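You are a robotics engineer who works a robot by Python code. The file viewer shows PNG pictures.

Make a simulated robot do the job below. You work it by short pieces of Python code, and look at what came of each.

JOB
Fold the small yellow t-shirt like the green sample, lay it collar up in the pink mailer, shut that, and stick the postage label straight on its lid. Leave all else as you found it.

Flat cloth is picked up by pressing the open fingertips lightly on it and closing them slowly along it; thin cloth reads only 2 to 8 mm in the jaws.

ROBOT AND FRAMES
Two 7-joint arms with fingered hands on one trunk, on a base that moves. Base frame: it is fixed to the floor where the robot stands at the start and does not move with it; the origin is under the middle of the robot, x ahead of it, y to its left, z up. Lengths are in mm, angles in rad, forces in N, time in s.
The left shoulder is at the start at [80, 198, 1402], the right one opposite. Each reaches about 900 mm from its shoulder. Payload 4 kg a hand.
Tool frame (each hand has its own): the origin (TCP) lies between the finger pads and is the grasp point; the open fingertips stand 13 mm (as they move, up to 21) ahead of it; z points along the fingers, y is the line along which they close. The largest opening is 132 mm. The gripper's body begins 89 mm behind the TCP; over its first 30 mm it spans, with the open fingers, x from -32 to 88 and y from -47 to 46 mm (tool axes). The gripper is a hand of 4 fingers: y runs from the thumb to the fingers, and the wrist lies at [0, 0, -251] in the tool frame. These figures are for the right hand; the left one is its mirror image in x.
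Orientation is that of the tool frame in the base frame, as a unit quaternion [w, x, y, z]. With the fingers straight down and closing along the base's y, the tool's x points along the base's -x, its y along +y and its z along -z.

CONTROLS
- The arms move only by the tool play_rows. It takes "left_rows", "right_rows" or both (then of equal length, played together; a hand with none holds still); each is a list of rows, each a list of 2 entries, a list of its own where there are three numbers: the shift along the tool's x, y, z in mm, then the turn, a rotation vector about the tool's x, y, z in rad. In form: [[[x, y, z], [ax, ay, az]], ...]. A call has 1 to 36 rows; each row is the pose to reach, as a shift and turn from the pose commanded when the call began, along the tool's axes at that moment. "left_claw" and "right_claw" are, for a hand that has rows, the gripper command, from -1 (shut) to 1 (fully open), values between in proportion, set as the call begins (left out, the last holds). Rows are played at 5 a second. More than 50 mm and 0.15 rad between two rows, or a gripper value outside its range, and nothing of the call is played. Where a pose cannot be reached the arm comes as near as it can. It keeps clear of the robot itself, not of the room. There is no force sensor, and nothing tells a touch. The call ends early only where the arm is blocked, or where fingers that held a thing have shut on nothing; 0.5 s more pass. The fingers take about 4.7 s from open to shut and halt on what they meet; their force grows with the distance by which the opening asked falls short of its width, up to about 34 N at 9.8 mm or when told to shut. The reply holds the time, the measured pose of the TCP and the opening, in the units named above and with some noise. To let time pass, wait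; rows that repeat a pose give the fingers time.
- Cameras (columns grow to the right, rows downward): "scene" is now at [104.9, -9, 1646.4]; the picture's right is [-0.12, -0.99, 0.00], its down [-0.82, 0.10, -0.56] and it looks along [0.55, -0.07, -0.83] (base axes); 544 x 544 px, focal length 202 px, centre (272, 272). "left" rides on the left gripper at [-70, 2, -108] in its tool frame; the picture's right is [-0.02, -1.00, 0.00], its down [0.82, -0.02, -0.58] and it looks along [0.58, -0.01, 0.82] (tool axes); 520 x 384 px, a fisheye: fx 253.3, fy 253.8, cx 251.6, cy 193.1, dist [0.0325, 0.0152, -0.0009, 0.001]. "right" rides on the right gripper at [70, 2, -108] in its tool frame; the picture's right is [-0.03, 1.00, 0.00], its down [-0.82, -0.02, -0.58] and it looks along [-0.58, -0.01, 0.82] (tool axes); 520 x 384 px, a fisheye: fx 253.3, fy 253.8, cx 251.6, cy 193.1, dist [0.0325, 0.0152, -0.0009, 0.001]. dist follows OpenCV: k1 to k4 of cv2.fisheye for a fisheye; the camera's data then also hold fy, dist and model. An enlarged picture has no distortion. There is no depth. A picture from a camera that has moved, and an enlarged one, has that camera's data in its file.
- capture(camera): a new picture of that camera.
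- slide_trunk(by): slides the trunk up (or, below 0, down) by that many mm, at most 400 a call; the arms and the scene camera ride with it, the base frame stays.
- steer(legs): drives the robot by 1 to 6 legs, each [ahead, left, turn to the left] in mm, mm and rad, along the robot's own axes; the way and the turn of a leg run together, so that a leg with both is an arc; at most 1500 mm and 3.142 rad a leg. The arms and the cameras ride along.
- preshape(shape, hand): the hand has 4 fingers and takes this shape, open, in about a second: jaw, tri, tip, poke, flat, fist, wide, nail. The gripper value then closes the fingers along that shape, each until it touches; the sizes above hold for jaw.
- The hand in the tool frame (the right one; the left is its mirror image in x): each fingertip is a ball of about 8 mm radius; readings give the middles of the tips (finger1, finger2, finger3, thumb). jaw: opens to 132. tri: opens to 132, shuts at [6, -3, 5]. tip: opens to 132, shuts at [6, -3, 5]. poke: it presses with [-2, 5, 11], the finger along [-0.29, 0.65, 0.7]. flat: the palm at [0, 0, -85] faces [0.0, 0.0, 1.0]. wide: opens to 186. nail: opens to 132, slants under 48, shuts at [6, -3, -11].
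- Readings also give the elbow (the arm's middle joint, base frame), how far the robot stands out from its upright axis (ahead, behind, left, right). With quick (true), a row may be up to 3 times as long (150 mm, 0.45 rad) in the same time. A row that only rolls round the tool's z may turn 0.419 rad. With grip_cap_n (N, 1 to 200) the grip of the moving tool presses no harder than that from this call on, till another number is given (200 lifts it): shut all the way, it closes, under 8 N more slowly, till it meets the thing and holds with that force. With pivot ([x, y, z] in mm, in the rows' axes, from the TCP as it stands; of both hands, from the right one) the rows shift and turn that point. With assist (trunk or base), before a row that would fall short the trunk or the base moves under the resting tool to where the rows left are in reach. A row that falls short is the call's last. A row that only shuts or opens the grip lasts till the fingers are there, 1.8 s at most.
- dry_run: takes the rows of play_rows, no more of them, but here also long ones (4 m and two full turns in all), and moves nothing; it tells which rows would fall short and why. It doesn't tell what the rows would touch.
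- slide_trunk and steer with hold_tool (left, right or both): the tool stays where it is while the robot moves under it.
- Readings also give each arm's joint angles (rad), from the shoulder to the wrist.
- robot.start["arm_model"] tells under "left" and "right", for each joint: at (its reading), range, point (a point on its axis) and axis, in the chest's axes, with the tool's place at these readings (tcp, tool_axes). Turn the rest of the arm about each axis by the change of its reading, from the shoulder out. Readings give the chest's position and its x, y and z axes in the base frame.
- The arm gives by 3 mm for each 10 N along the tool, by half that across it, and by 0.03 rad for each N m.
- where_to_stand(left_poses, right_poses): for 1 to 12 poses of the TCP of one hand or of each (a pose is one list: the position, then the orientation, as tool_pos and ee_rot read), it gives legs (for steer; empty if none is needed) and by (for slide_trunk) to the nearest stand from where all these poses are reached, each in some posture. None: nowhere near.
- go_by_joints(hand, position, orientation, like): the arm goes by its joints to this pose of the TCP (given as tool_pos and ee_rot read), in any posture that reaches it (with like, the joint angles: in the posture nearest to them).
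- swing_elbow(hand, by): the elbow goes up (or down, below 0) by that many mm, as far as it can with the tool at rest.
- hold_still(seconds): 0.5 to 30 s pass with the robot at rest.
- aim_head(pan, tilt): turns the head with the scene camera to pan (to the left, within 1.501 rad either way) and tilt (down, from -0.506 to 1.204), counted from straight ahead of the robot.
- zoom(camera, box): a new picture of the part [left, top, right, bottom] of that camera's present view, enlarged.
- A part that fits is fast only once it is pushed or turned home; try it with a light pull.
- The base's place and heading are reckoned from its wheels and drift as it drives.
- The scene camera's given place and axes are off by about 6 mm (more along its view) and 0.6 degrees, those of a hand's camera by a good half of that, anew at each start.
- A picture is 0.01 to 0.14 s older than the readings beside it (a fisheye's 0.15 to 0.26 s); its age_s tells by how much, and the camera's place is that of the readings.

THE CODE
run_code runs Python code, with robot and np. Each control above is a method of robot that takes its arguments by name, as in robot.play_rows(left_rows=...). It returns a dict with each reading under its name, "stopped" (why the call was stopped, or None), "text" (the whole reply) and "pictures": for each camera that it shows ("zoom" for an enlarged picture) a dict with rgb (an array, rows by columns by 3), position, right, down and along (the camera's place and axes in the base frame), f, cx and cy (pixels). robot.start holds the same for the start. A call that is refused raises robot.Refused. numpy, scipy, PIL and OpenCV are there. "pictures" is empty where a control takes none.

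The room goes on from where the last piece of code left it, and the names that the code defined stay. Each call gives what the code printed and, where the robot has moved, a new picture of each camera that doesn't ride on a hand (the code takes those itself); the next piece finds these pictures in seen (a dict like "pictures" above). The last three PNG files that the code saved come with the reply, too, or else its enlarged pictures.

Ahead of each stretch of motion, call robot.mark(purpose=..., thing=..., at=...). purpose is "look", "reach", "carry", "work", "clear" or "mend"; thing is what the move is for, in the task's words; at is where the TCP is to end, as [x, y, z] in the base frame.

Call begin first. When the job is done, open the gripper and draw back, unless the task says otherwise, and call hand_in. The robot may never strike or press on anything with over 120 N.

Request:
begin()

```text
The code runs in /workdir/runs/start0.
clock: 0.0
left_tool_pos: [343.8, 180.3, 972.2]
left_ee_rot: [0.0, 0.0, 1.0, 0.0]
left_opening: 132.0
left_shape: jaw
left_fingertips: [[-18.1, 74.5, 5.1], [17.9, 73.8, 5.7], [18.2, -74.4, 5.2], [-17.1, -74.1, 5.5]]
left_joint angles: [-0.065, -0.941, 1.34, 1.491, 2.215, 2.423, -2.431]
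left_elbow: [43.0, 200.0, 1162.0]
right_tool_pos: [352.6, -163.4, 1055.7]
right_ee_rot: [0.0, 0.0, 1.0, 0.0]
right_opening: 132.0
right_shape: jaw
right_fingertips: [[18.4, 73.7, 5.2], [-17.5, 74.0, 5.2], [-17.6, -73.4, 4.7], [17.6, -75.0, 4.9]]
right_joint angles: [-0.126, -0.991, 1.623, 1.429, 1.85, 2.857, 0.405]
right_elbow: [68.0, -199.0, 1196.0]
trunk travel left (down, up): [-811.0, 29.0]
robot x, y, heading: [2.5, -2.5, -0.005]
stands out: [440.0, 280.0, 280.0, 280.0]
chest position: [1.0, 0.0, 1401.9]
chest axes: [[1.0, 0.0, -0.0007], [0.0, 1.0, 0.0], [0.0007, 0.0, 1.0]]
head pan, tilt: [-0.122, 0.977]
at 0 s; pictures: scene
```

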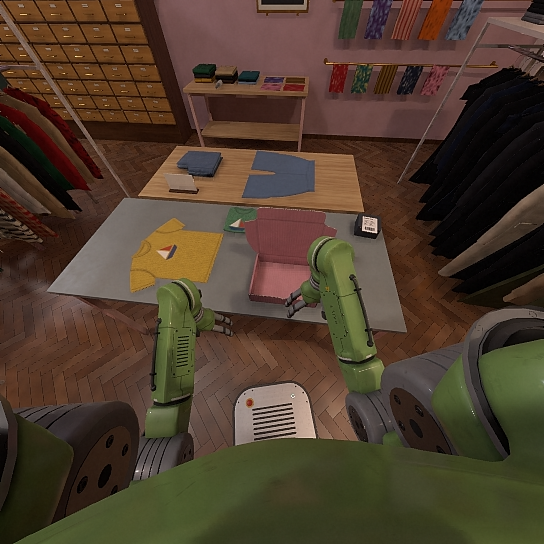

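```python
print(robot.start.keys())
print(robot.start['arm_model'])
p=robot.start['pictures']['scene']
print({k:v for k,v in p.items() if k!='rgb'})
from PIL import Image
def sv(pic,name): Image.fromarray(pic['rgb']).save(name)
a=robot.zoom(camera='scene',box=[110,190,250,330]); sv(a['pictures']['zoom'],'a.png');za=a['pictures']['zoom']
b=robot.zoom(camera='scene',box=[215,185,355,325]); sv(b['pictures']['zoom'],'b.png');zb=b['pictures']['zoom']
c=robot.zoom(camera='scene',box=[330,190,410,270]); sv(c['pictures']['zoom'],'c.png');zc=c['pictures']['zoom']
print(a['text']); print({k:v for k,v in za.items() if k!='rgb'}, za['rgb'].shape)
```

```text
dict_keys(['stopped', 'text', 'clock', 'left_tool_pos', 'left_ee_rot', 'left_opening', 'left_shape', 'left_fingertips', 'left_joint angles', 'left_elbow', 'right_tool_pos', 'right_ee_rot', 'right_opening', 'right_shape', 'right_fingertips', 'right_joint angles', 'right_elbow', 'trunk travel left (down, up)', 'robot x, y, heading', 'stands out', 'chest position', 'chest axes', 'head pan, tilt', 'pictures', 'arm_model'])
{'left': {'at': [-0.06528, -0.94108, 1.33989, 1.49103, 2.2157, 2.42217, -2.43194], 'range': [[-1.8675, 1.8675], [-1.15192, 2.16421], [-0.45379, 1.65806], [0.03491, 2.56563], [-2.86234, 2.86234], [-2.86234, 2.86234], [-3.00197, 3.00197]], 'point': [[79.0, 197.5, 100.2], [79.0, 197.5, 0.2], [-56.3, 206.4, -98.8], [42.0, 200.0, -239.5], [145.8, 193.2, -243.0], [342.3, 180.3, -177.8], [342.3, 180.3, -247.8]], 'axis': [[-0.0007, 0.0, 1.0], [-0.0652, -0.9979, -0.0001], [-0.0652, -0.9979, -0.0001], [-0.0652, -0.9979, -0.0001], [-0.9473, 0.0619, -0.3144], [-0.6569, 0.5645, 0.4997], [-0.0005, 0.0001, 1.0]], 'slides': [False, False, False, False, False, False, False], 'tcp': [342.4, 180.3, -429.1], 'tool_axes': [[-1.0, 0.0004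, -0.0005], [0.0004, 1.0, -0.0001], [0.0005, -0.0001, -1.0]]}, 'right': {'at': [-0.12514, -0.99222, 1.62298, 1.42925, 1.85005, 2.85641, 0.40439], 'range': [[-1.8675, 1.8675], [-1.15192, 2.16421], [-0.45379, 1.65806], [0.03491, 2.56563], [-2.86234, 2.86234], [-2.86234, 2.86234], [-3.00197, 3.00197]], 'point': [[79.0, -197.5, 100.2], [79.0, -197.5, 0.2], [-60.4, -215.1, -91.8], [66.8, -199.1, -206.0], [169.1, -186.2, -191.9], [350.8, -163.4, -94.2], [350.9, -163.4, -164.2]], 'axis': [[0.0007, 0.0, -1.0], [0.1247, -0.9922, 0.0001], [0.1247, -0.9922, 0.0001], [0.1247, -0.9922, 0.0001], [0.8754, 0.1101, 0.4706], [0.7968, 0.3408, -0.4991], [0.0014, 0.0, -1.0]], 'slides': [False, False, False, False, False, False, False], 'tcp': [351.1, -163.4, -345.6], 'tool_axes': [[-1.0, 0.0, -0.0014], [0.0, 1.0, 0.0], [0.0014, 0.0, -1.0]]}}
{'position': array([ 104.9,   -9. , 1646.4]), 'right': array([-1.215e-01, -9.926e-01,  1.000e-04]), 'down': array([-0.8235,  0.1007, -0.5584]), 'along': array([ 0.5542, -0.0679, -0.8296]), 'f': 201.8, 'cx': 272.0, 'cy': 272.0, 'age_s': 0.043}
3.89 times; it has an f, cx and cy of its own
{'position': array([ 104.9,   -9. , 1646.4]), 'right': array([-1.215e-01, -9.926e-01,  1.000e-04]), 'down': array([-0.8235,  0.1007, -0.5584]), 'along': array([ 0.5542, -0.0679, -0.8296]), 'f': 784.1, 'cx': 629.5, 'cy': 318.6, 'age_s': 0.043} (544, 544, 3)
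at 0 s; pictures: a.png, b.png, c.png
```

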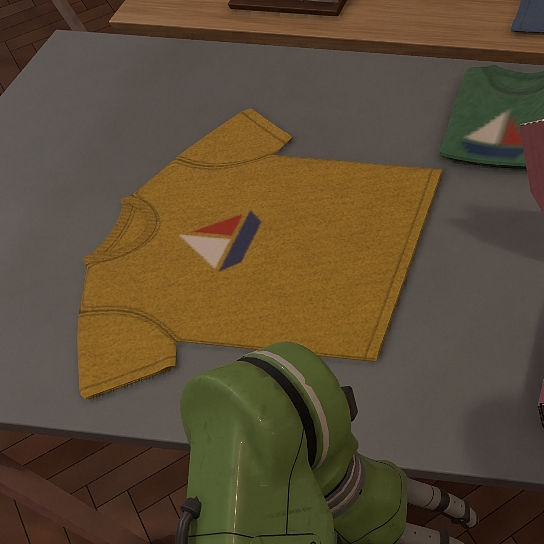

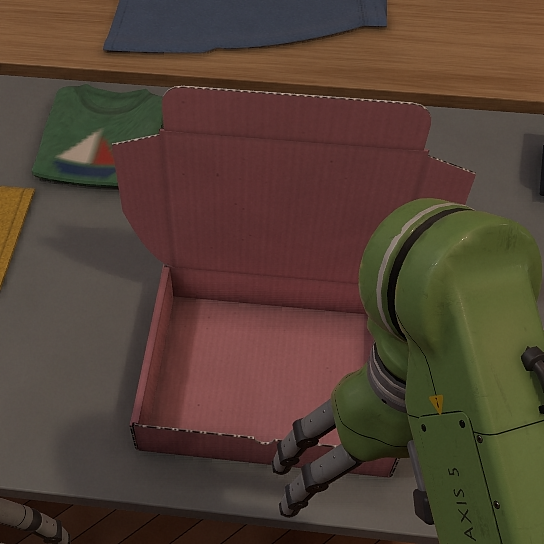

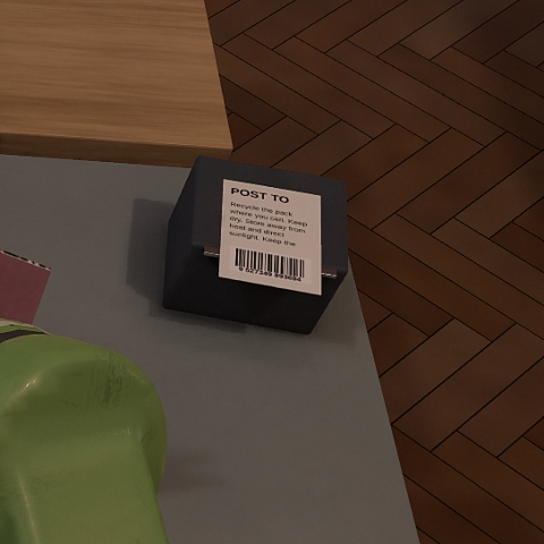

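```python
l=robot.capture(camera='left'); r=robot.capture(camera='right')
print(l['text'])
L0=l['pictures']['left'];R0=r['pictures']['right']
print({k:v for k,v in L0.items() if k!='rgb'})
print({k:v for k,v in R0.items() if k!='rgb'})
def svb(pic,name,s=2): 
    im=Image.fromarray(pic['rgb']); im.resize((int(im.width*s),int(im.height*s)),Image.LANCZOS).save(name)
svb(L0,'a.png');svb(R0,'b.png')
g=robot.zoom(camera='scene',box=[205,190,275,260])['pictures']['zoom']; sv(g,'c.png');zg=g
```

```text
taken
{'position': array([ 414.1,  182.8, 1079.6]), 'right': array([ 2.500e-02, -9.997e-01, -7.000e-04]), 'down': array([-0.8151, -0.0207,  0.579 ]), 'along': array([-0.5788, -0.0139, -0.8153]), 'f': 253.3, 'cx': 251.6, 'cy': 193.1, 'fy': 253.8, 'dist': array([ 0.0325,  0.0152, -0.0009,  0.001 ]), 'model': 'fisheye', 'age_s': 0.183}
{'position': array([ 282.5, -161.5, 1162.7]), 'right': array([2.520e-02, 9.997e-01, 7.000e-04]), 'down': array([ 0.8166, -0.021 ,  0.5769]), 'along': array([ 0.5767, -0.0139, -0.8168]), 'f': 253.3, 'cx': 251.6, 'cy': 193.1, 'fy': 253.8, 'dist': array([ 0.0325,  0.0152, -0.0009,  0.001 ]), 'model': 'fisheye', 'age_s': 0.211}
at 0 s; pictures: a.png, b.png, c.png
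```

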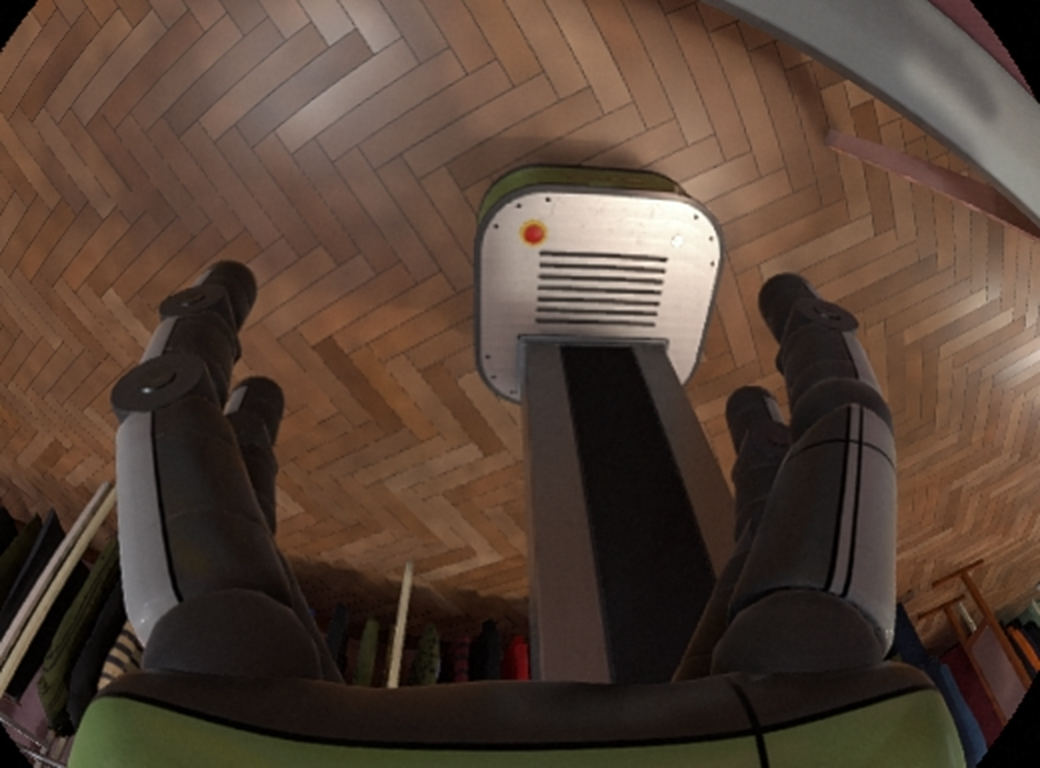

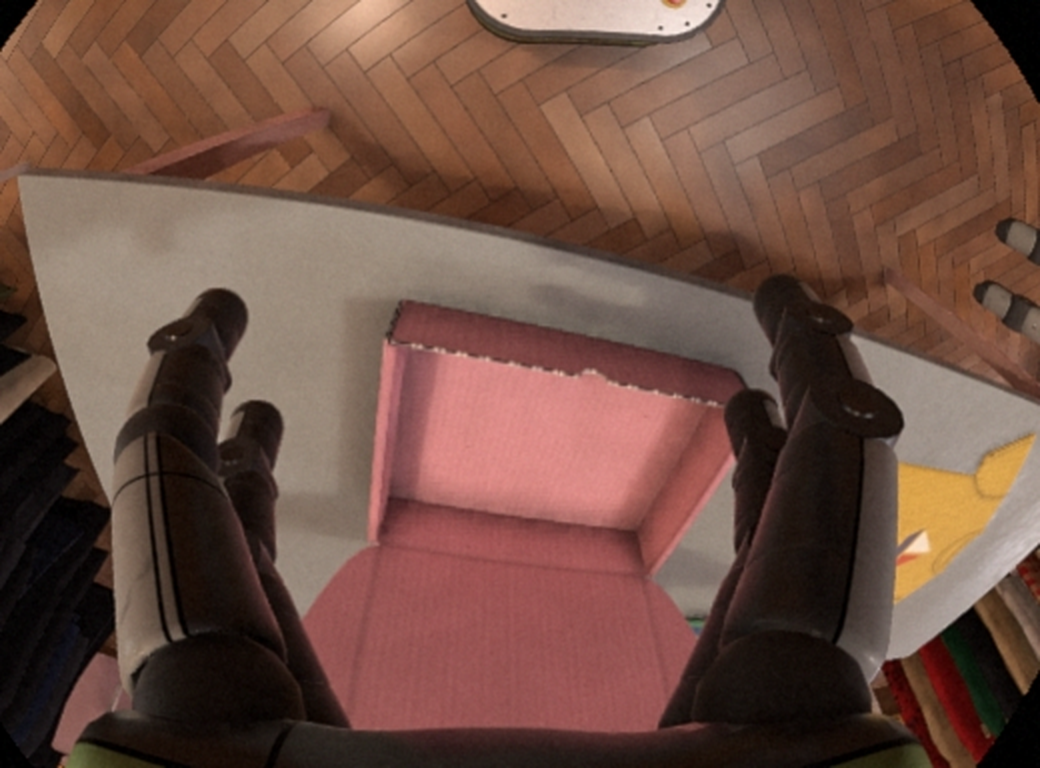

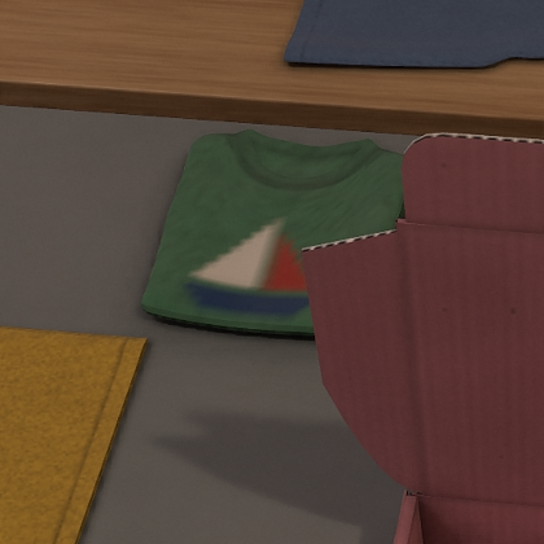

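```python
import cv2
from scipy.spatial.transform import Rotation as Rot
np.set_printoptions(precision=1,suppress=True,linewidth=160)
def ray(p,u,v):
    if p.get('model')=='fisheye':
        K=np.array([[p['f'],0,p['cx']],[0,p['fy'],p['cy']],[0,0,1.]])
        x=(u-p['cx'])/p['f']; y=(v-p['cy'])/p['fy']; td=np.hypot(x,y); k=p['dist']; t=td
        for _ in range(20):
            fv=t*(1+k[0]*t**2+k[1]*t**4+k[2]*t**6+k[3]*t**8)-td
            df=1+3*k[0]*t**2+5*k[1]*t**4+7*k[2]*t**6+9*k[3]*t**8
            t-=fv/df
        s=np.sin(t)/td if td>1e-9 else 1
        d=x*s*p['right']+y*s*p['down']+np.cos(t)*p['along']
    else:
        d=(u-p['cx'])/p['f']*p['right']+(v-p['cy'])/p['f']*p['down']+p['along']
    return np.array(p['position'],float),d/np.linalg.norm(d)
def proj(p,X):
    d=np.array(X,float)-p['position']; x,y,z=d@p['right'],d@p['down'],d@p['along']
    if p.get('model')=='fisheye':
        r=np.hypot(x,y); t=np.arctan2(r,z); k=p['dist']
        td=t*(1+k[0]*t**2+k[1]*t**4+k[2]*t**6+k[3]*t**8)
        return np.array([p['cx']+p['f']*td*x/max(r,1e-9),p['cy']+p['fy']*td*y/max(r,1e-9)])
    return np.array([p['cx']+p['f']*x/z,p['cy']+p['f']*y/z])
def onz(p,u,v,z):
    o,d=ray(p,u,v); return o+d*(z-o[2])/d[2]
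def tri(*obs):
    A=np.zeros((3,3));b=np.zeros(3);rs=[]
    for p,u,v in obs:
        o,d=ray(p,u,v);M=np.eye(3)-np.outer(d,d);A+=M;b+=M@o;rs.append((o,M))
    X=np.linalg.solve(A,b)
    return X,[round(float(np.linalg.norm(M@(X-o))),1) for o,M in rs]
S0=robot.start['pictures']['scene']
print('table corner',tri((S0,406.5,331),(R0,10,88)))
print('box FL bottom',tri((zb,135,449),(R0,372,188)))
print('box FL top',tri((zb,131,425),(R0,372,203)))
print('box FR bottom',tri((zb,393,477),(R0,201,150.5)))
print('box BL top',tri((zb,166,266),(R0,324,288)))
print('box BL in bottom',tri((zb,174,297),(R0,319,264)))
print('notch',tri((zb,264,442),(R0,295,186)))
print('sleeve tip',tri((za,84,399),(R0,516,217.5)))
print('armpit',tri((za,177,341),(R0,488,238)))
```

```text
table corner (array([ 299.5, -604.8,  797.5]), [4.5, 4.5])
box FL bottom (array([514.4,  41.1, 824.5]), [1.3, 1.3])
box FL top (array([539.7,  43.4, 835. ]), [0.7, 0.7])
box FR bottom (array([ 426.9, -233.8,  859.7]), [1.9, 1.9])
box BL top (array([747.5, -16.3, 863.7]), [0.5, 0.5])
box BL in bottom (array([736.9, -20.9, 807. ]), [2.5, 2.5])
notch (array([ 487. , -103.3,  858.1]), [0.4, 0.4])
sleeve tip (array([639.1, 595.3, 799.9]), [4.6, 4.6])
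armpit (array([700.3, 492.7, 810.8]), [1.5, 1.5])
at 0 s; pictures: none, as the robot has not moved
```

```python
z1=robot.zoom(camera='right',box=[160,120,400,320])['pictures']['zoom']; svb(z1,'a.png',1.8)
z2=robot.zoom(camera='scene',box=[240,235,330,325])['pictures']['zoom']; svb(z2,'b.png',1.8)
z3=robot.zoom(camera='scene',box=[120,205,230,315])['pictures']['zoom']; svb(z3,'c.png',1.8)
print(z1['rgb'].shape,z2['rgb'].shape)
```

```text
(520, 520, 3) (544, 544, 3)
at 0 s; pictures: a.png, b.png, c.png
```

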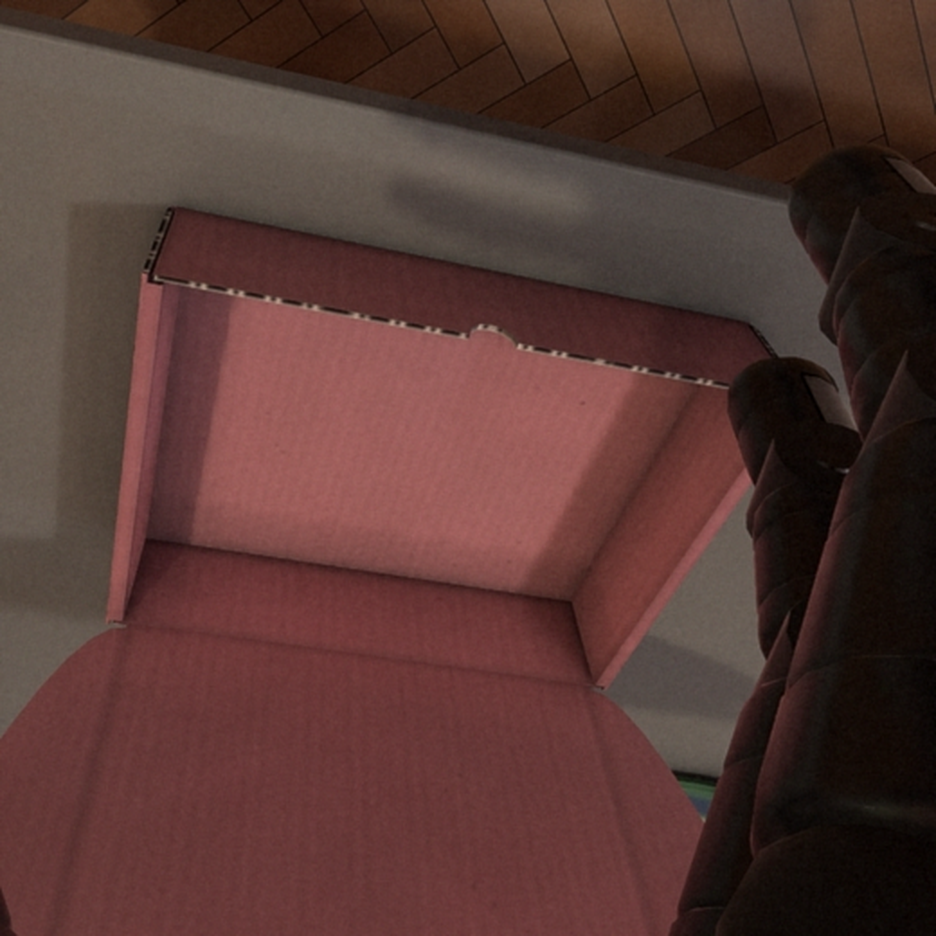

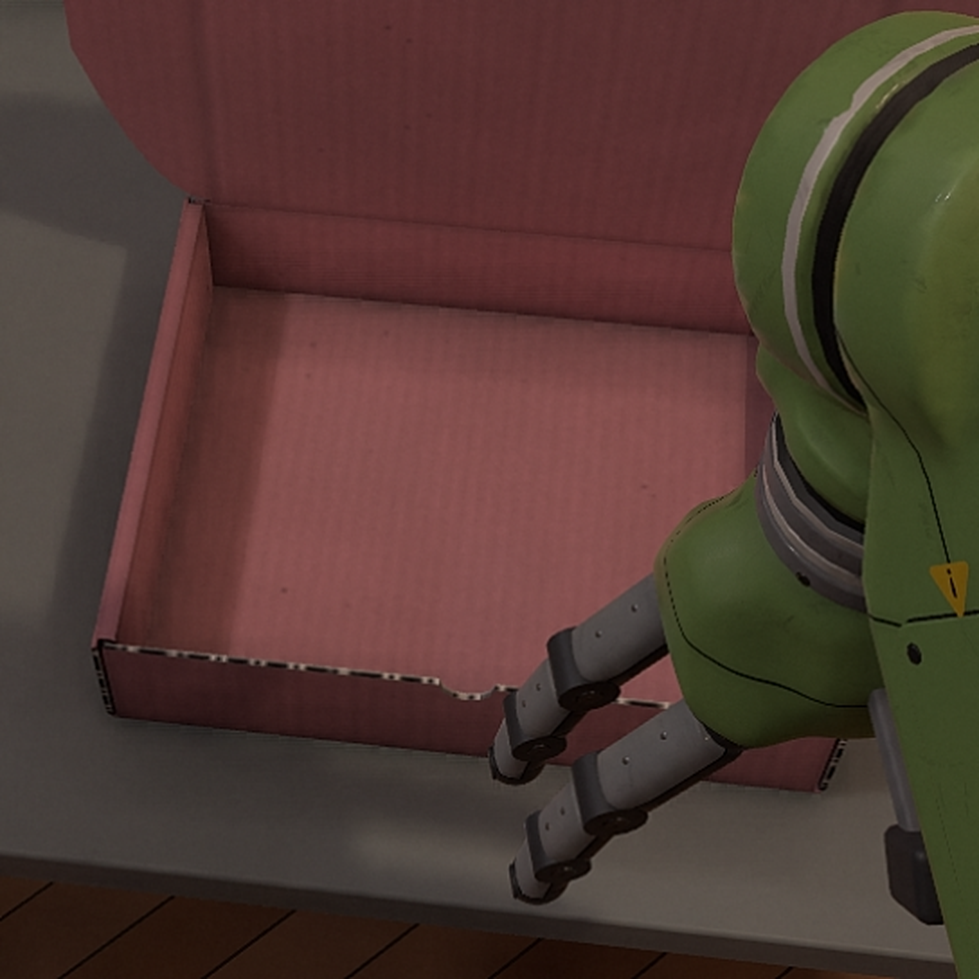

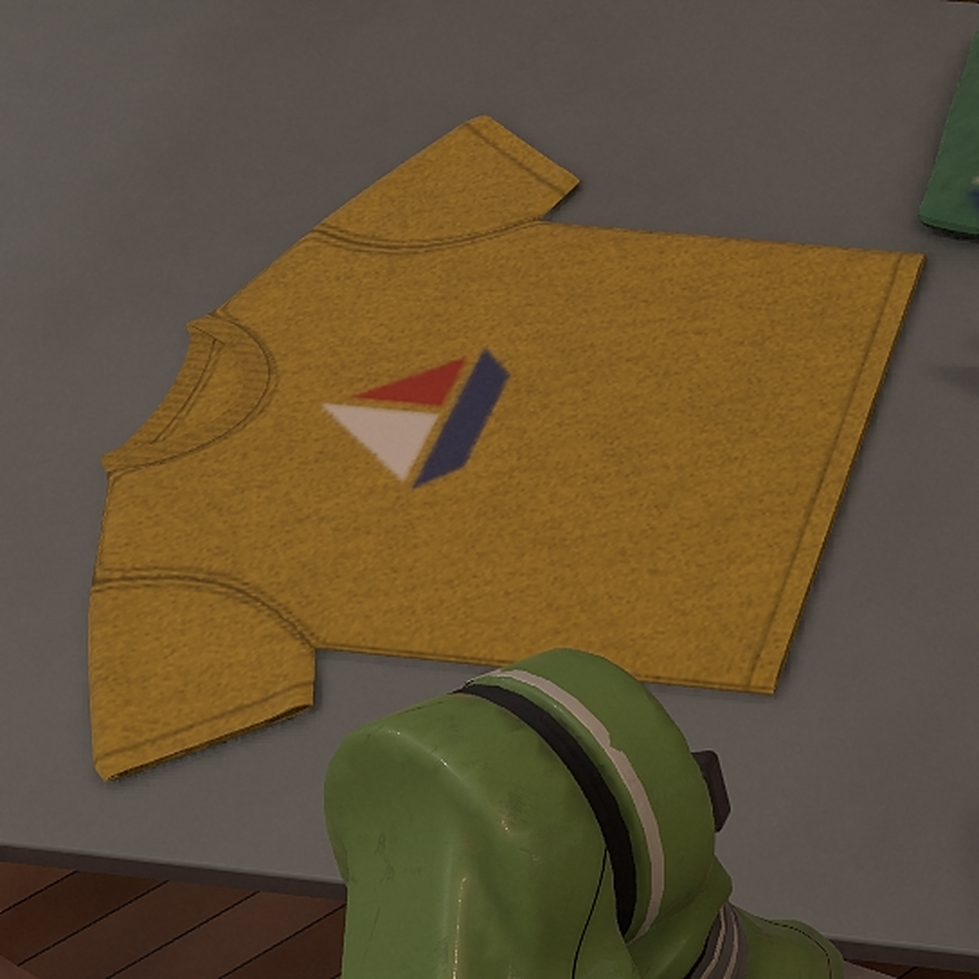

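```python
k=1/1.8
def T(*o): return tri(*[(p,u*k,v*k) for p,u,v in o])
print('BL in bottom',T((z1,572,601),(z2,213,285)))
print('BL top',T((z1,600,686),(z2,198,201)))
print('FR bottom',T((z1,171,208),(z2,819,791)))
print('FL bottom',T((z1,752,324),(z2,111,716)))
print('notch L',T((z1,518,346),(z2,438,680)))
print('notch R',T((z1,468,335),(z2,497,688)))
print('dot',T((z1,583,403),(z2,284,591)))
def topdown(p,z,x0,x1,y0,y1,s=1.0):
    xs=np.arange(x1,x0,-1/s); ys=np.arange(y1,y0,-1/s)
    X,Y=np.meshgrid(xs,ys,indexing='ij'); P=np.stack([X,Y,np.full_like(X,z)],-1)-p['position']
    x,y,zz=P@p['right'],P@p['down'],P@p['along']
    if p.get('model')=='fisheye':
        r=np.hypot(x,y); t=np.arctan2(r,zz); kk=p['dist']
        td=t*(1+kk[0]*t**2+kk[1]*t**4+kk[2]*t**6+kk[3]*t**8)
        u=p['cx']+p['f']*td*x/r; v=p['cy']+p['fy']*td*y/r
    else:
        u=p['cx']+p['f']*x/zz; v=p['cy']+p['f']*y/zz
    return cv2.remap(p['rgb'],u.astype(np.float32),v.astype(np.float32),cv2.INTER_CUBIC)
def grid(im,x0,x1,y0,y1,s,step=50):
    im=im.copy(); ov=im.copy()
    for x in range(int(np.ceil(x0/step)*step),int(x1)+1,step):
        r=int(round((x1-x)*s)); cv2.line(ov,(0,r),(im.shape[1],r),(255,255,255),1); cv2.putText(im,str(x),(2,r-2),0,0.4,(0,255,255),1); cv2.putText(ov,str(x),(2,r-2),0,0.4,(0,255,255),1)
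    for y in range(int(np.ceil(y0/step)*step),int(y1)+1,step):
        c=int(round((y1-y)*s)); cv2.line(ov,(c,0),(c,im.shape[0]),(255,255,255),1); cv2.putText(im,str(y),(c+2,12),0,0.4,(0,255,255),1); cv2.putText(ov,str(y),(c+2,12),0,0.4,(0,255,255),1)
    return cv2.addWeighted(im,0.75,ov,0.25,0)
def tdsave(p,z,x0,x1,y0,y1,s,name,step=50):
    Image.fromarray(grid(topdown(p,z,x0,x1,y0,y1,s),x0,x1,y0,y1,s,step)).save(name)
zw=robot.zoom(camera='scene',box=[40,100,420,480])['pictures']['zoom']
tdsave(zw,803,200,1400,-750,1050,0.7,'a.png',100)
zs=robot.zoom(camera='scene',box=[115,185,265,335])['pictures']['zoom']
tdsave(zs,805,500,1250,-50,850,1.2,'b.png',50)
```

```text
BL in bottom (array([738.3, -21. , 808.8]), [1.1, 1.1])
BL top (array([741.3, -17.4, 868.9]), [1.1, 1.1])
FR bottom (array([ 443.6, -241.6,  822.2]), [1.0, 1.0])
FL bottom (array([518.4,  40.2, 811.3]), [0.5, 0.5])
notch L (array([487.5, -91.2, 871.7]), [0.5, 0.5])
notch R (array([ 480.2, -113.2,  873.7]), [0.7, 0.7])
dot (array([568.4, -37.7, 811. ]), [0.2, 0.2])
at 0 s; pictures: a.png, b.png
```

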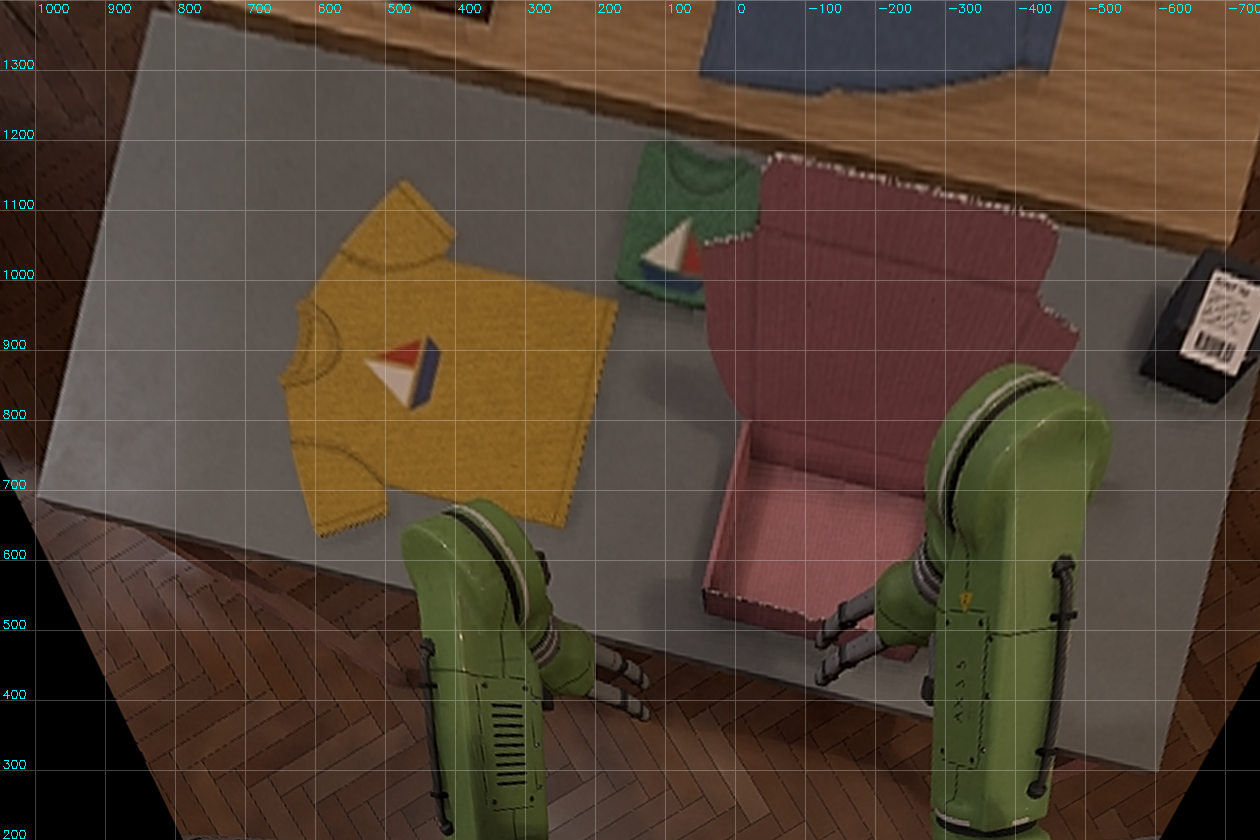

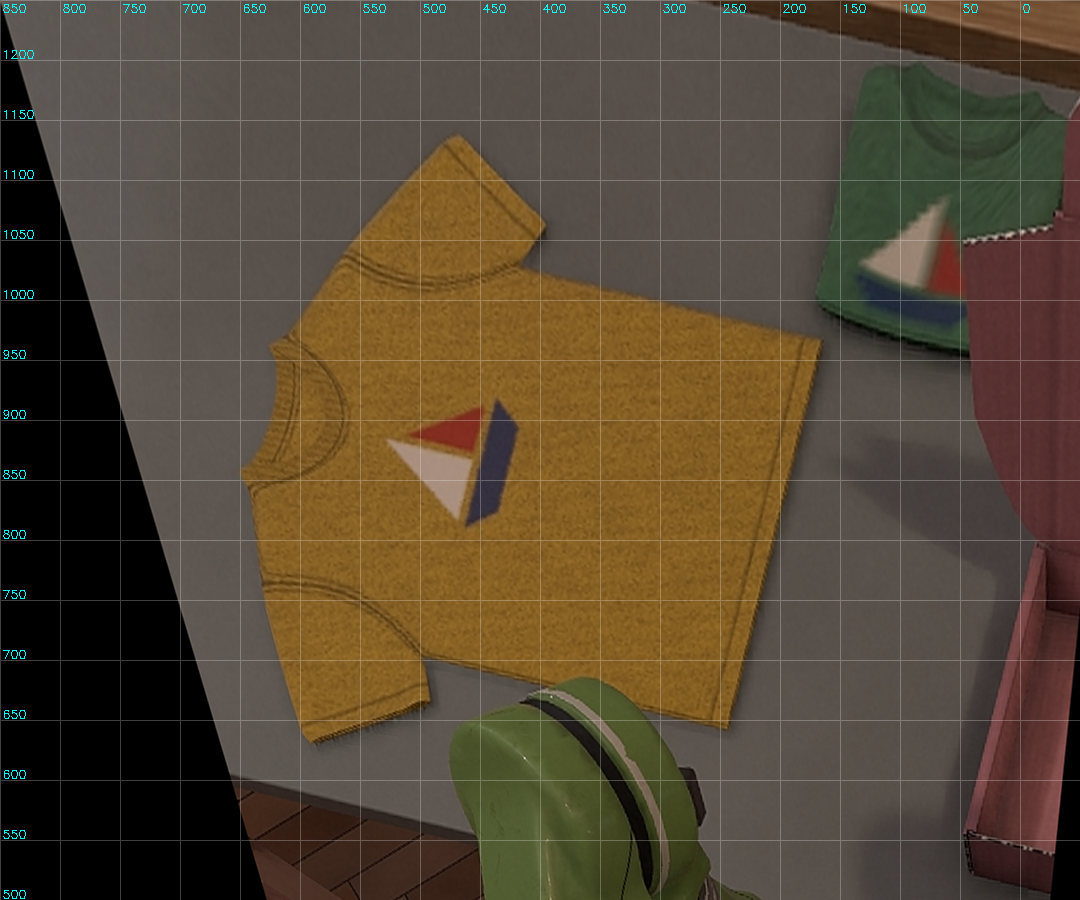

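```python
ZT=806
c1=onz(S0,406.5,331,ZT); c2=onz(S0,48,291.5,ZT); print(c1,c2, np.degrees(np.arctan2(c2[0]-c1[0],c2[1]-c1[1])))
print('legs',onz(R0,443,138,0),onz(R0,163,60,0),onz(L0,415,68,0))
for zz in (200,250,300,350): print('column',zz,onz(L0,297,171,zz),'base front',onz(L0,290,95,zz))
a=robot.zoom(camera='scene',box=[122,260,167,305])['pictures']['zoom']; sv(a,'a.png')
a=robot.zoom(camera='scene',box=[185,245,230,290])['pictures']['zoom']; sv(a,'b.png')
a=robot.zoom(camera='left',box=[330,0,520,190])['pictures']['zoom']; sv(a,'c.png')
AM=robot.start['arm_model']
def fk(side,q,full=False):
    m=AM[side]; R=np.eye(3); t=np.zeros(3); pts=[]
    for i in range(7):
        ax=np.array(m['axis'][i]); ax=ax/np.linalg.norm(ax); p=np.array(m['point'][i])
        pts.append(R@p+t)
        Ri=Rot.from_rotvec(ax*(q[i]-m['at'][i])).as_matrix()
        t=R@(p-Ri@p)+t; R=R@Ri
    P=R@np.array(m['tcp'])+t; Rt=R@np.array(m['tool_axes']).T
    return (P,Rt,np.array(pts)) if full else (P,Rt)
print(fk('left',robot.start['left_joint angles'],True))
```

```text
[ 301.7 -601.6  806. ] [684.5 983.5 806. ] 13.579443866339181
legs [741.1 939.9   0. ] [ 363.1 -560.6    0. ] [ 360.5 -558.8    0. ]
column 200 [-96.  -13.6 200. ] base front [211.2  44.5 200. ]
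column 250 [-67.   -2.4 250. ] base front [222.7  52.4 250. ]
column 300 [-38.    8.8 300. ] base front [234.3  60.2 300. ]
column 350 [ -9.   19.9 350. ] base front [245.8  68.1 350. ]
(array([ 342.4,  180.4, -429. ]), array([[-1., -0.,  0.],
       [-0.,  1.,  0.],
       [-0.,  0., -1.]]), array([[  79. ,  197.5,  100.2],
       [  79. ,  197.5,    0.2],
       [ -56.3,  206.4,  -98.8],
       [  42. ,  200. , -239.5],
       [ 145.8,  193.2, -243. ],
       [ 342.3,  180.4, -177.7],
       [ 342.3,  180.4, -247.7]]))
at 0 s; pictures: a.png, b.png, c.png
```

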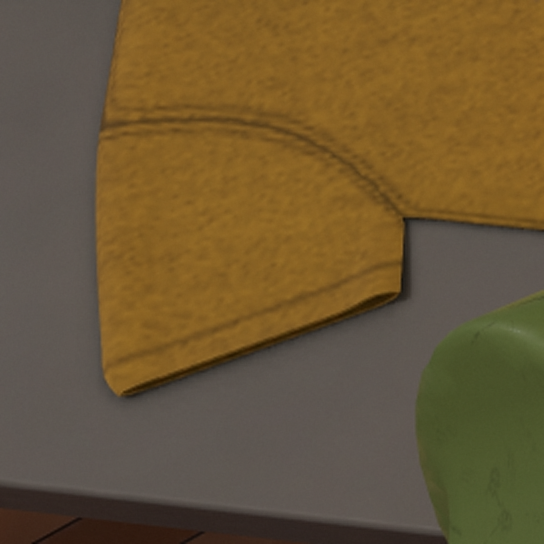

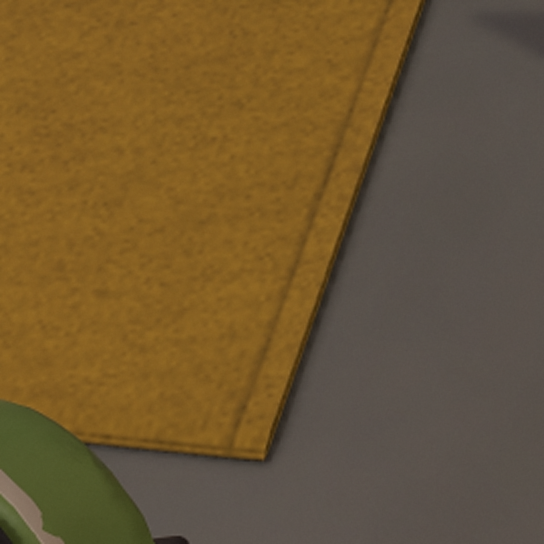

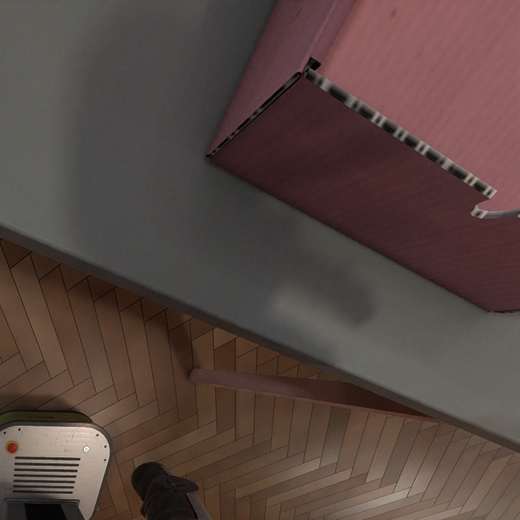

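```python
from scipy.optimize import least_squares
TH=np.radians(-13.65)
def setframe(th,org=(0,0)):
    global TH,U,V,RT,ORG
    TH=th;U=np.array([np.cos(th),np.sin(th),0]);V=np.array([-np.sin(th),np.cos(th),0]);RT=np.array([U,V,[0,0,1.]]).T;ORG=np.array([org[0],org[1],0.])
setframe(TH)
def W(p): return RT@np.array(p,float)+ORG
def Tb(P): return RT.T@(np.array(P,float)-ORG)
def Rz(d): return Rot.from_euler('z',d,degrees=True).as_matrix()
def Ry(d): return Rot.from_euler('y',d,degrees=True).as_matrix()
def Rx(d): return Rot.from_euler('x',d,degrees=True).as_matrix()
DOWN=np.diag([-1.,1,-1])
def ori(yaw=0,fwd=0,left=0):
    # table frame: yaw about z, then fingers lean forward(+u) by fwd, and to the left (+v) by left
    return Rx(left)@Ry(-fwd)@Rz(yaw)@DOWN
def ik(side,P,R,q0):
    rg=np.array(AM[side]['range'])
    def f(q):
        p,r=fk(side,q); return np.r_[p-P,200*Rot.from_matrix(r@R.T).as_rotvec(),0.3*(q-q0)]
    s=least_squares(f,np.clip(q0,rg[:,0]+.03,rg[:,1]-.03),bounds=(rg[:,0]+.02,rg[:,1]-.02))
    e=f(s.x); return s.x,np.linalg.norm(e[:3]),np.degrees(np.linalg.norm(e[3:6])/200)
def chk(side,poses,base,q0=None,show=True):
    bu,bv,bh,cz=base
    q=np.array(q0 if q0 is not None else AM[side]['at']); out=[]
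    for p,R in poses:
        P=Rz(-bh)@(np.array(p,float)-[bu,bv,cz]); 
        q,e,a=ik(side,P,Rz(-bh)@R,q); pts=fk(side,q,True)[2]
        el=Rz(bh)@pts[3]+[bu,bv,cz]
        if show: print(side,np.array(p,float),'err %.0f %.0f'%(e,a),' '.join('%.2f'%x for x in q),'elbow',el)
        out.append((e,a))
    return out
for base in [(200,605,0,1302),(220,605,0,1352)]:
  print(base)
  for side,v in (('left',810),('right',405)):
    chk(side,[((830,v,900),ori(90)),((830,v,820),ori(90)),((860,v,1000),ori(90,15)),((900,v,1200),ori(90,40)),((700,v,1000),ori(90,35)),((520,v,820),ori(90,30)),((520,v,820),ori(90,0))],base)
pts={'hemN':(775,693),'hemF':(923,254),'pitN':(314,648),'pitF':(540,221),'slN1':(105,780),'slN2':(313,704),'slF1':(484,115),'slF2':(579,181),'neckN':(103,462),'neckF':(190,324),'shN':(94,582),'shF':(318,230),'sailtop':(320,403),'hullN':(413,489),'hullF':(485,349)}
for n,(a,b) in pts.items(): print(n,Tb(onz(z3,a*k,b*k,ZT+3)))
print(Tb(c1),Tb(c2))
```

```text
(200, 605, 0, 1302)
left [830. 810. 900.] err 0 0 0.01 0.52 0.54 0.78 2.28 2.33 -0.87 elbow [ 526.3  805.9 1105.6]
left [830. 810. 820.] err 0 0 0.01 0.56 0.34 0.74 2.47 2.02 -0.68 elbow [ 523.2  805.9 1085. ]
left [ 860.  810. 1000.] err 0 0 0.01 0.41 0.77 0.93 2.28 2.34 -0.88 elbow [ 514.5  806.  1117.5]
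left [ 900.  810. 1200.] err 0 0 0.02 0.50 0.92 1.10 2.31 2.30 -0.85 elbow [ 531.5  806.7 1165.6]
left [ 700.  810. 1000.] err 0 0 0.03 -0.37 0.80 1.96 2.37 2.22 -0.81 elbow [ 321.   803.7 1008. ]
left [520. 810. 820.] err 0 0 0.06 -0.92 0.36 2.24 2.79 1.37 -0.46 elbow [  87.8  790.1 1038.6]
left [520. 810. 820.] err 0 0 0.03 -0.82 0.96 1.69 2.29 2.32 -0.89 elbow [ 216.3  800.6 1026.1]
right [830. 405. 900.] err 0 0 0.00 0.46 0.75 0.56 2.36 2.21 -0.79 elbow [ 523.7  406.4 1126.2]
right [830. 405. 820.] err 0 0 0.00 0.51 0.53 0.55 2.51 1.94 -0.63 elbow [ 524.2  406.4 1101.5]
right [ 860.  405. 1000.] err 0 0 0.00 0.34 0.97 0.73 2.35 2.23 -0.80 elbow [ 506.7  406.4 1136.2]
right [ 900.  405. 1200.] err 0 0 0.01 0.42 1.13 0.91 2.38 2.18 -0.77 elbow [ 516.   406.2 1180.5]
right [ 700.  405. 1000.] err 0 0 0.01 -0.51 1.00 1.83 2.42 2.11 -0.73 elbow [ 307.6  407.2 1024.8]
right [520. 405. 820.] err 0 0 0.02 -1.03 0.54 2.14 2.78 1.32 -0.39 elbow [  87.4  411.5 1051. ]
right [520. 405. 820.] err 0 0 0.01 -0.91 1.10 1.59 2.34 2.24 -0.81 elbow [ 214.2  408.1 1041.1]
(220, 605, 0, 1352)
left [830. 810. 900.] err 0 0 0.01 0.41 0.55 0.80 2.37 2.19 -0.78 elbow [ 523.6  805.7 1130.5]
left [830. 810. 820.] err 0 0 0.01 0.49 0.33 0.72 2.55 1.87 -0.61 elbow [ 526.3  805.8 1116.7]
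left [ 860.  810. 1000.] err 0 0 0.02 0.27 0.78 1.00 2.35 2.22 -0.81 elbow [ 506.6  805.7 1137. ]
left [ 900.  810. 1200.] err 0 0 0.02 0.31 0.96 1.20 2.37 2.22 -0.80 elbow [ 520.6  806.3 1176. ]
left [ 700.  810. 1000.] err 0 0 0.03 -0.51 0.74 1.99 2.52 1.96 -0.67 elbow [ 291.1  802.3 1050.3]
left [520. 810. 820.] err 0 0 0.06 -0.66 -0.20 2.40 2.84 1.20 -0.40 elbow [  91.6  790.1 1083.5]
left [520. 810. 820.] err 0 0 0.03 -0.40 0.08 2.15 2.29 2.32 -0.89 elbow [ 216.3  799.8 1026.6]
right [830. 405. 900.] err 0 0 0.00 0.35 0.74 0.61 2.43 2.10 -0.72 elbow [ 522.7  406.5 1149. ]
right [830. 405. 820.] err 0 0 0.00 0.45 0.49 0.55 2.58 1.80 -0.57 elbow [ 528.5  406.4 1130.8]
right [ 860.  405. 1000.] err 0 0 0.00 0.20 0.97 0.82 2.41 2.13 -0.74 elbow [ 500.7  406.5 1154.3]
right [ 900.  405. 1200.] err 0 0 0.01 0.22 1.16 1.03 2.42 2.11 -0.73 elbow [ 506.8  406.3 1190.6]
right [ 700.  405. 1000.] err 0 0 0.01 -0.64 0.93 1.87 2.55 1.88 -0.61 elbow [ 281.7  407.6 1066.9]
right [520. 405. 820.] err 0 0 0.02 -0.90 0.24 2.17 2.84 1.15 -0.34 elbow [  92.2  412.7 1093.6]
right [520. 405. 820.] err 0 0 0.01 -0.74 0.68 1.79 2.39 2.15 -0.76 elbow [ 213.   408.4 1058. ]
hemN [564.7 385.4 809. ]
hemF [895.8 387.7 809. ]
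pitN [563.2 646.3 809. ]
pitF [895.9 643.8 809. ]
slN1 [472.  719.5 809. ]
slN2 [528.9 631.2 809. ]
slF1 [989.6 719.4 809. ]
slF2 [934.9 631.7 809. ]
neckN [673.  827.1 809. ]
neckF [783.3 828.1 809. ]
shN [590.9 789.  809. ]
shF [871.1 784.4 809. ]
sailtop [731.3 719.4 809. ]
hullN [675.1 636.8 809. ]
hullF [784.7 636.8 809. ]
[ 435.1 -513.4  806. ] [ 433.1 1117.3  806. ]
at 0 s; pictures: none, as the robot has not moved
```

```python
LAST=dict(robot.start)
def upd(r):
    for kk,vv in r.items():
        if kk not in('pictures','text'): LAST[kk]=vv
    return r
def drive(u,v,hdeg,**kw):
    x,y,h=LAST['robot x, y, heading']; tgt=W([u,v,0]); th=TH+np.radians(hdeg)-h
    d=np.array([[np.cos(h),np.sin(h)],[-np.sin(h),np.cos(h)]])@(tgt[:2]-[x,y])
    if abs(th)>1e-4:
        M=np.array([[np.sin(th),-(1-np.cos(th))],[1-np.cos(th),np.sin(th)]])/th; d=np.linalg.solve(M,d)
    r=upd(robot.steer(legs=[[float(d[0]),float(d[1]),float(th)]],**kw))
    x,y,h=r['robot x, y, heading']; print('base',Tb([x,y,0]),np.degrees(h-TH),r['stopped']); return r
robot.mark(purpose='reach',thing='yellow t-shirt',at=W([552,780,972]).tolist())
r=drive(210,600,0); print(r['text'])
```

```text
base [212.3 599.    0. ] -0.7885364372967453 None
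clock: 3.8
left_tool_pos: [727.3, 623.8, 972.4]
left_ee_rot: [-0.001, 0.123, 0.992, 0.001]
left_opening: 132.0
left_shape: jaw
left_fingertips: [[-18.1, 74.5, 5.1], [17.9, 73.8, 5.7], [18.2, -74.4, 5.2], [-17.1, -74.1, 5.5]]
left_joint angles: [-0.065, -0.941, 1.34, 1.491, 2.217, 2.423, -2.433]
left_elbow: [441.0, 717.0, 1162.0]
right_tool_pos: [651.8, 288.2, 1055.9]
right_ee_rot: [0.0, 0.123, 0.992, 0.001]
right_opening: 132.0
right_shape: jaw
right_fingertips: [[18.4, 73.7, 5.2], [-17.5, 74.0, 5.2], [-17.6, -73.4, 4.7], [17.6, -75.0, 4.9]]
right_joint angles: [-0.126, -0.993, 1.627, 1.426, 1.848, 2.857, 0.403]
right_elbow: [368.0, 324.0, 1196.0]
trunk travel left (down, up): [-811.0, 29.0]
robot x, y, heading: [347.7, 532.0, -0.252]
stands out: [440.0, 280.0, 280.0, 280.0]
chest position: [350.4, 531.9, 1401.9]
chest axes: [[0.9698, -0.244, 0.0001], [0.244, 0.9698, 0.0016], [-0.0005, -0.0015, 1.0]]
head pan, tilt: [-0.122, 0.977]
at 4 s; pictures: scene
```

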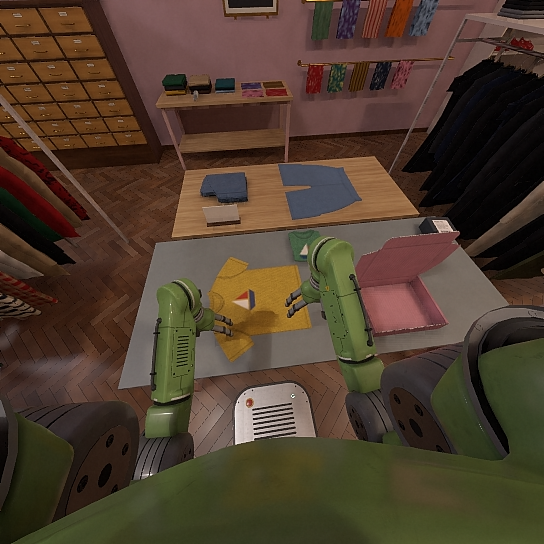

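```python
S1=seen['scene']
def zoom(cam,box): return robot.zoom(camera=cam,box=[float(b) for b in box])['pictures']['zoom']
def cap(cam): return robot.capture(camera=cam)['pictures'][cam]
L1=cap('left');R1=cap('right')
svb(L1,'a.png');svb(R1,'b.png')
zbx=zoom('scene',[345,215,475,345]); svb(zbx,'c.png',1.8)
```

```text
at 4 s; pictures: a.png, b.png, c.png
```

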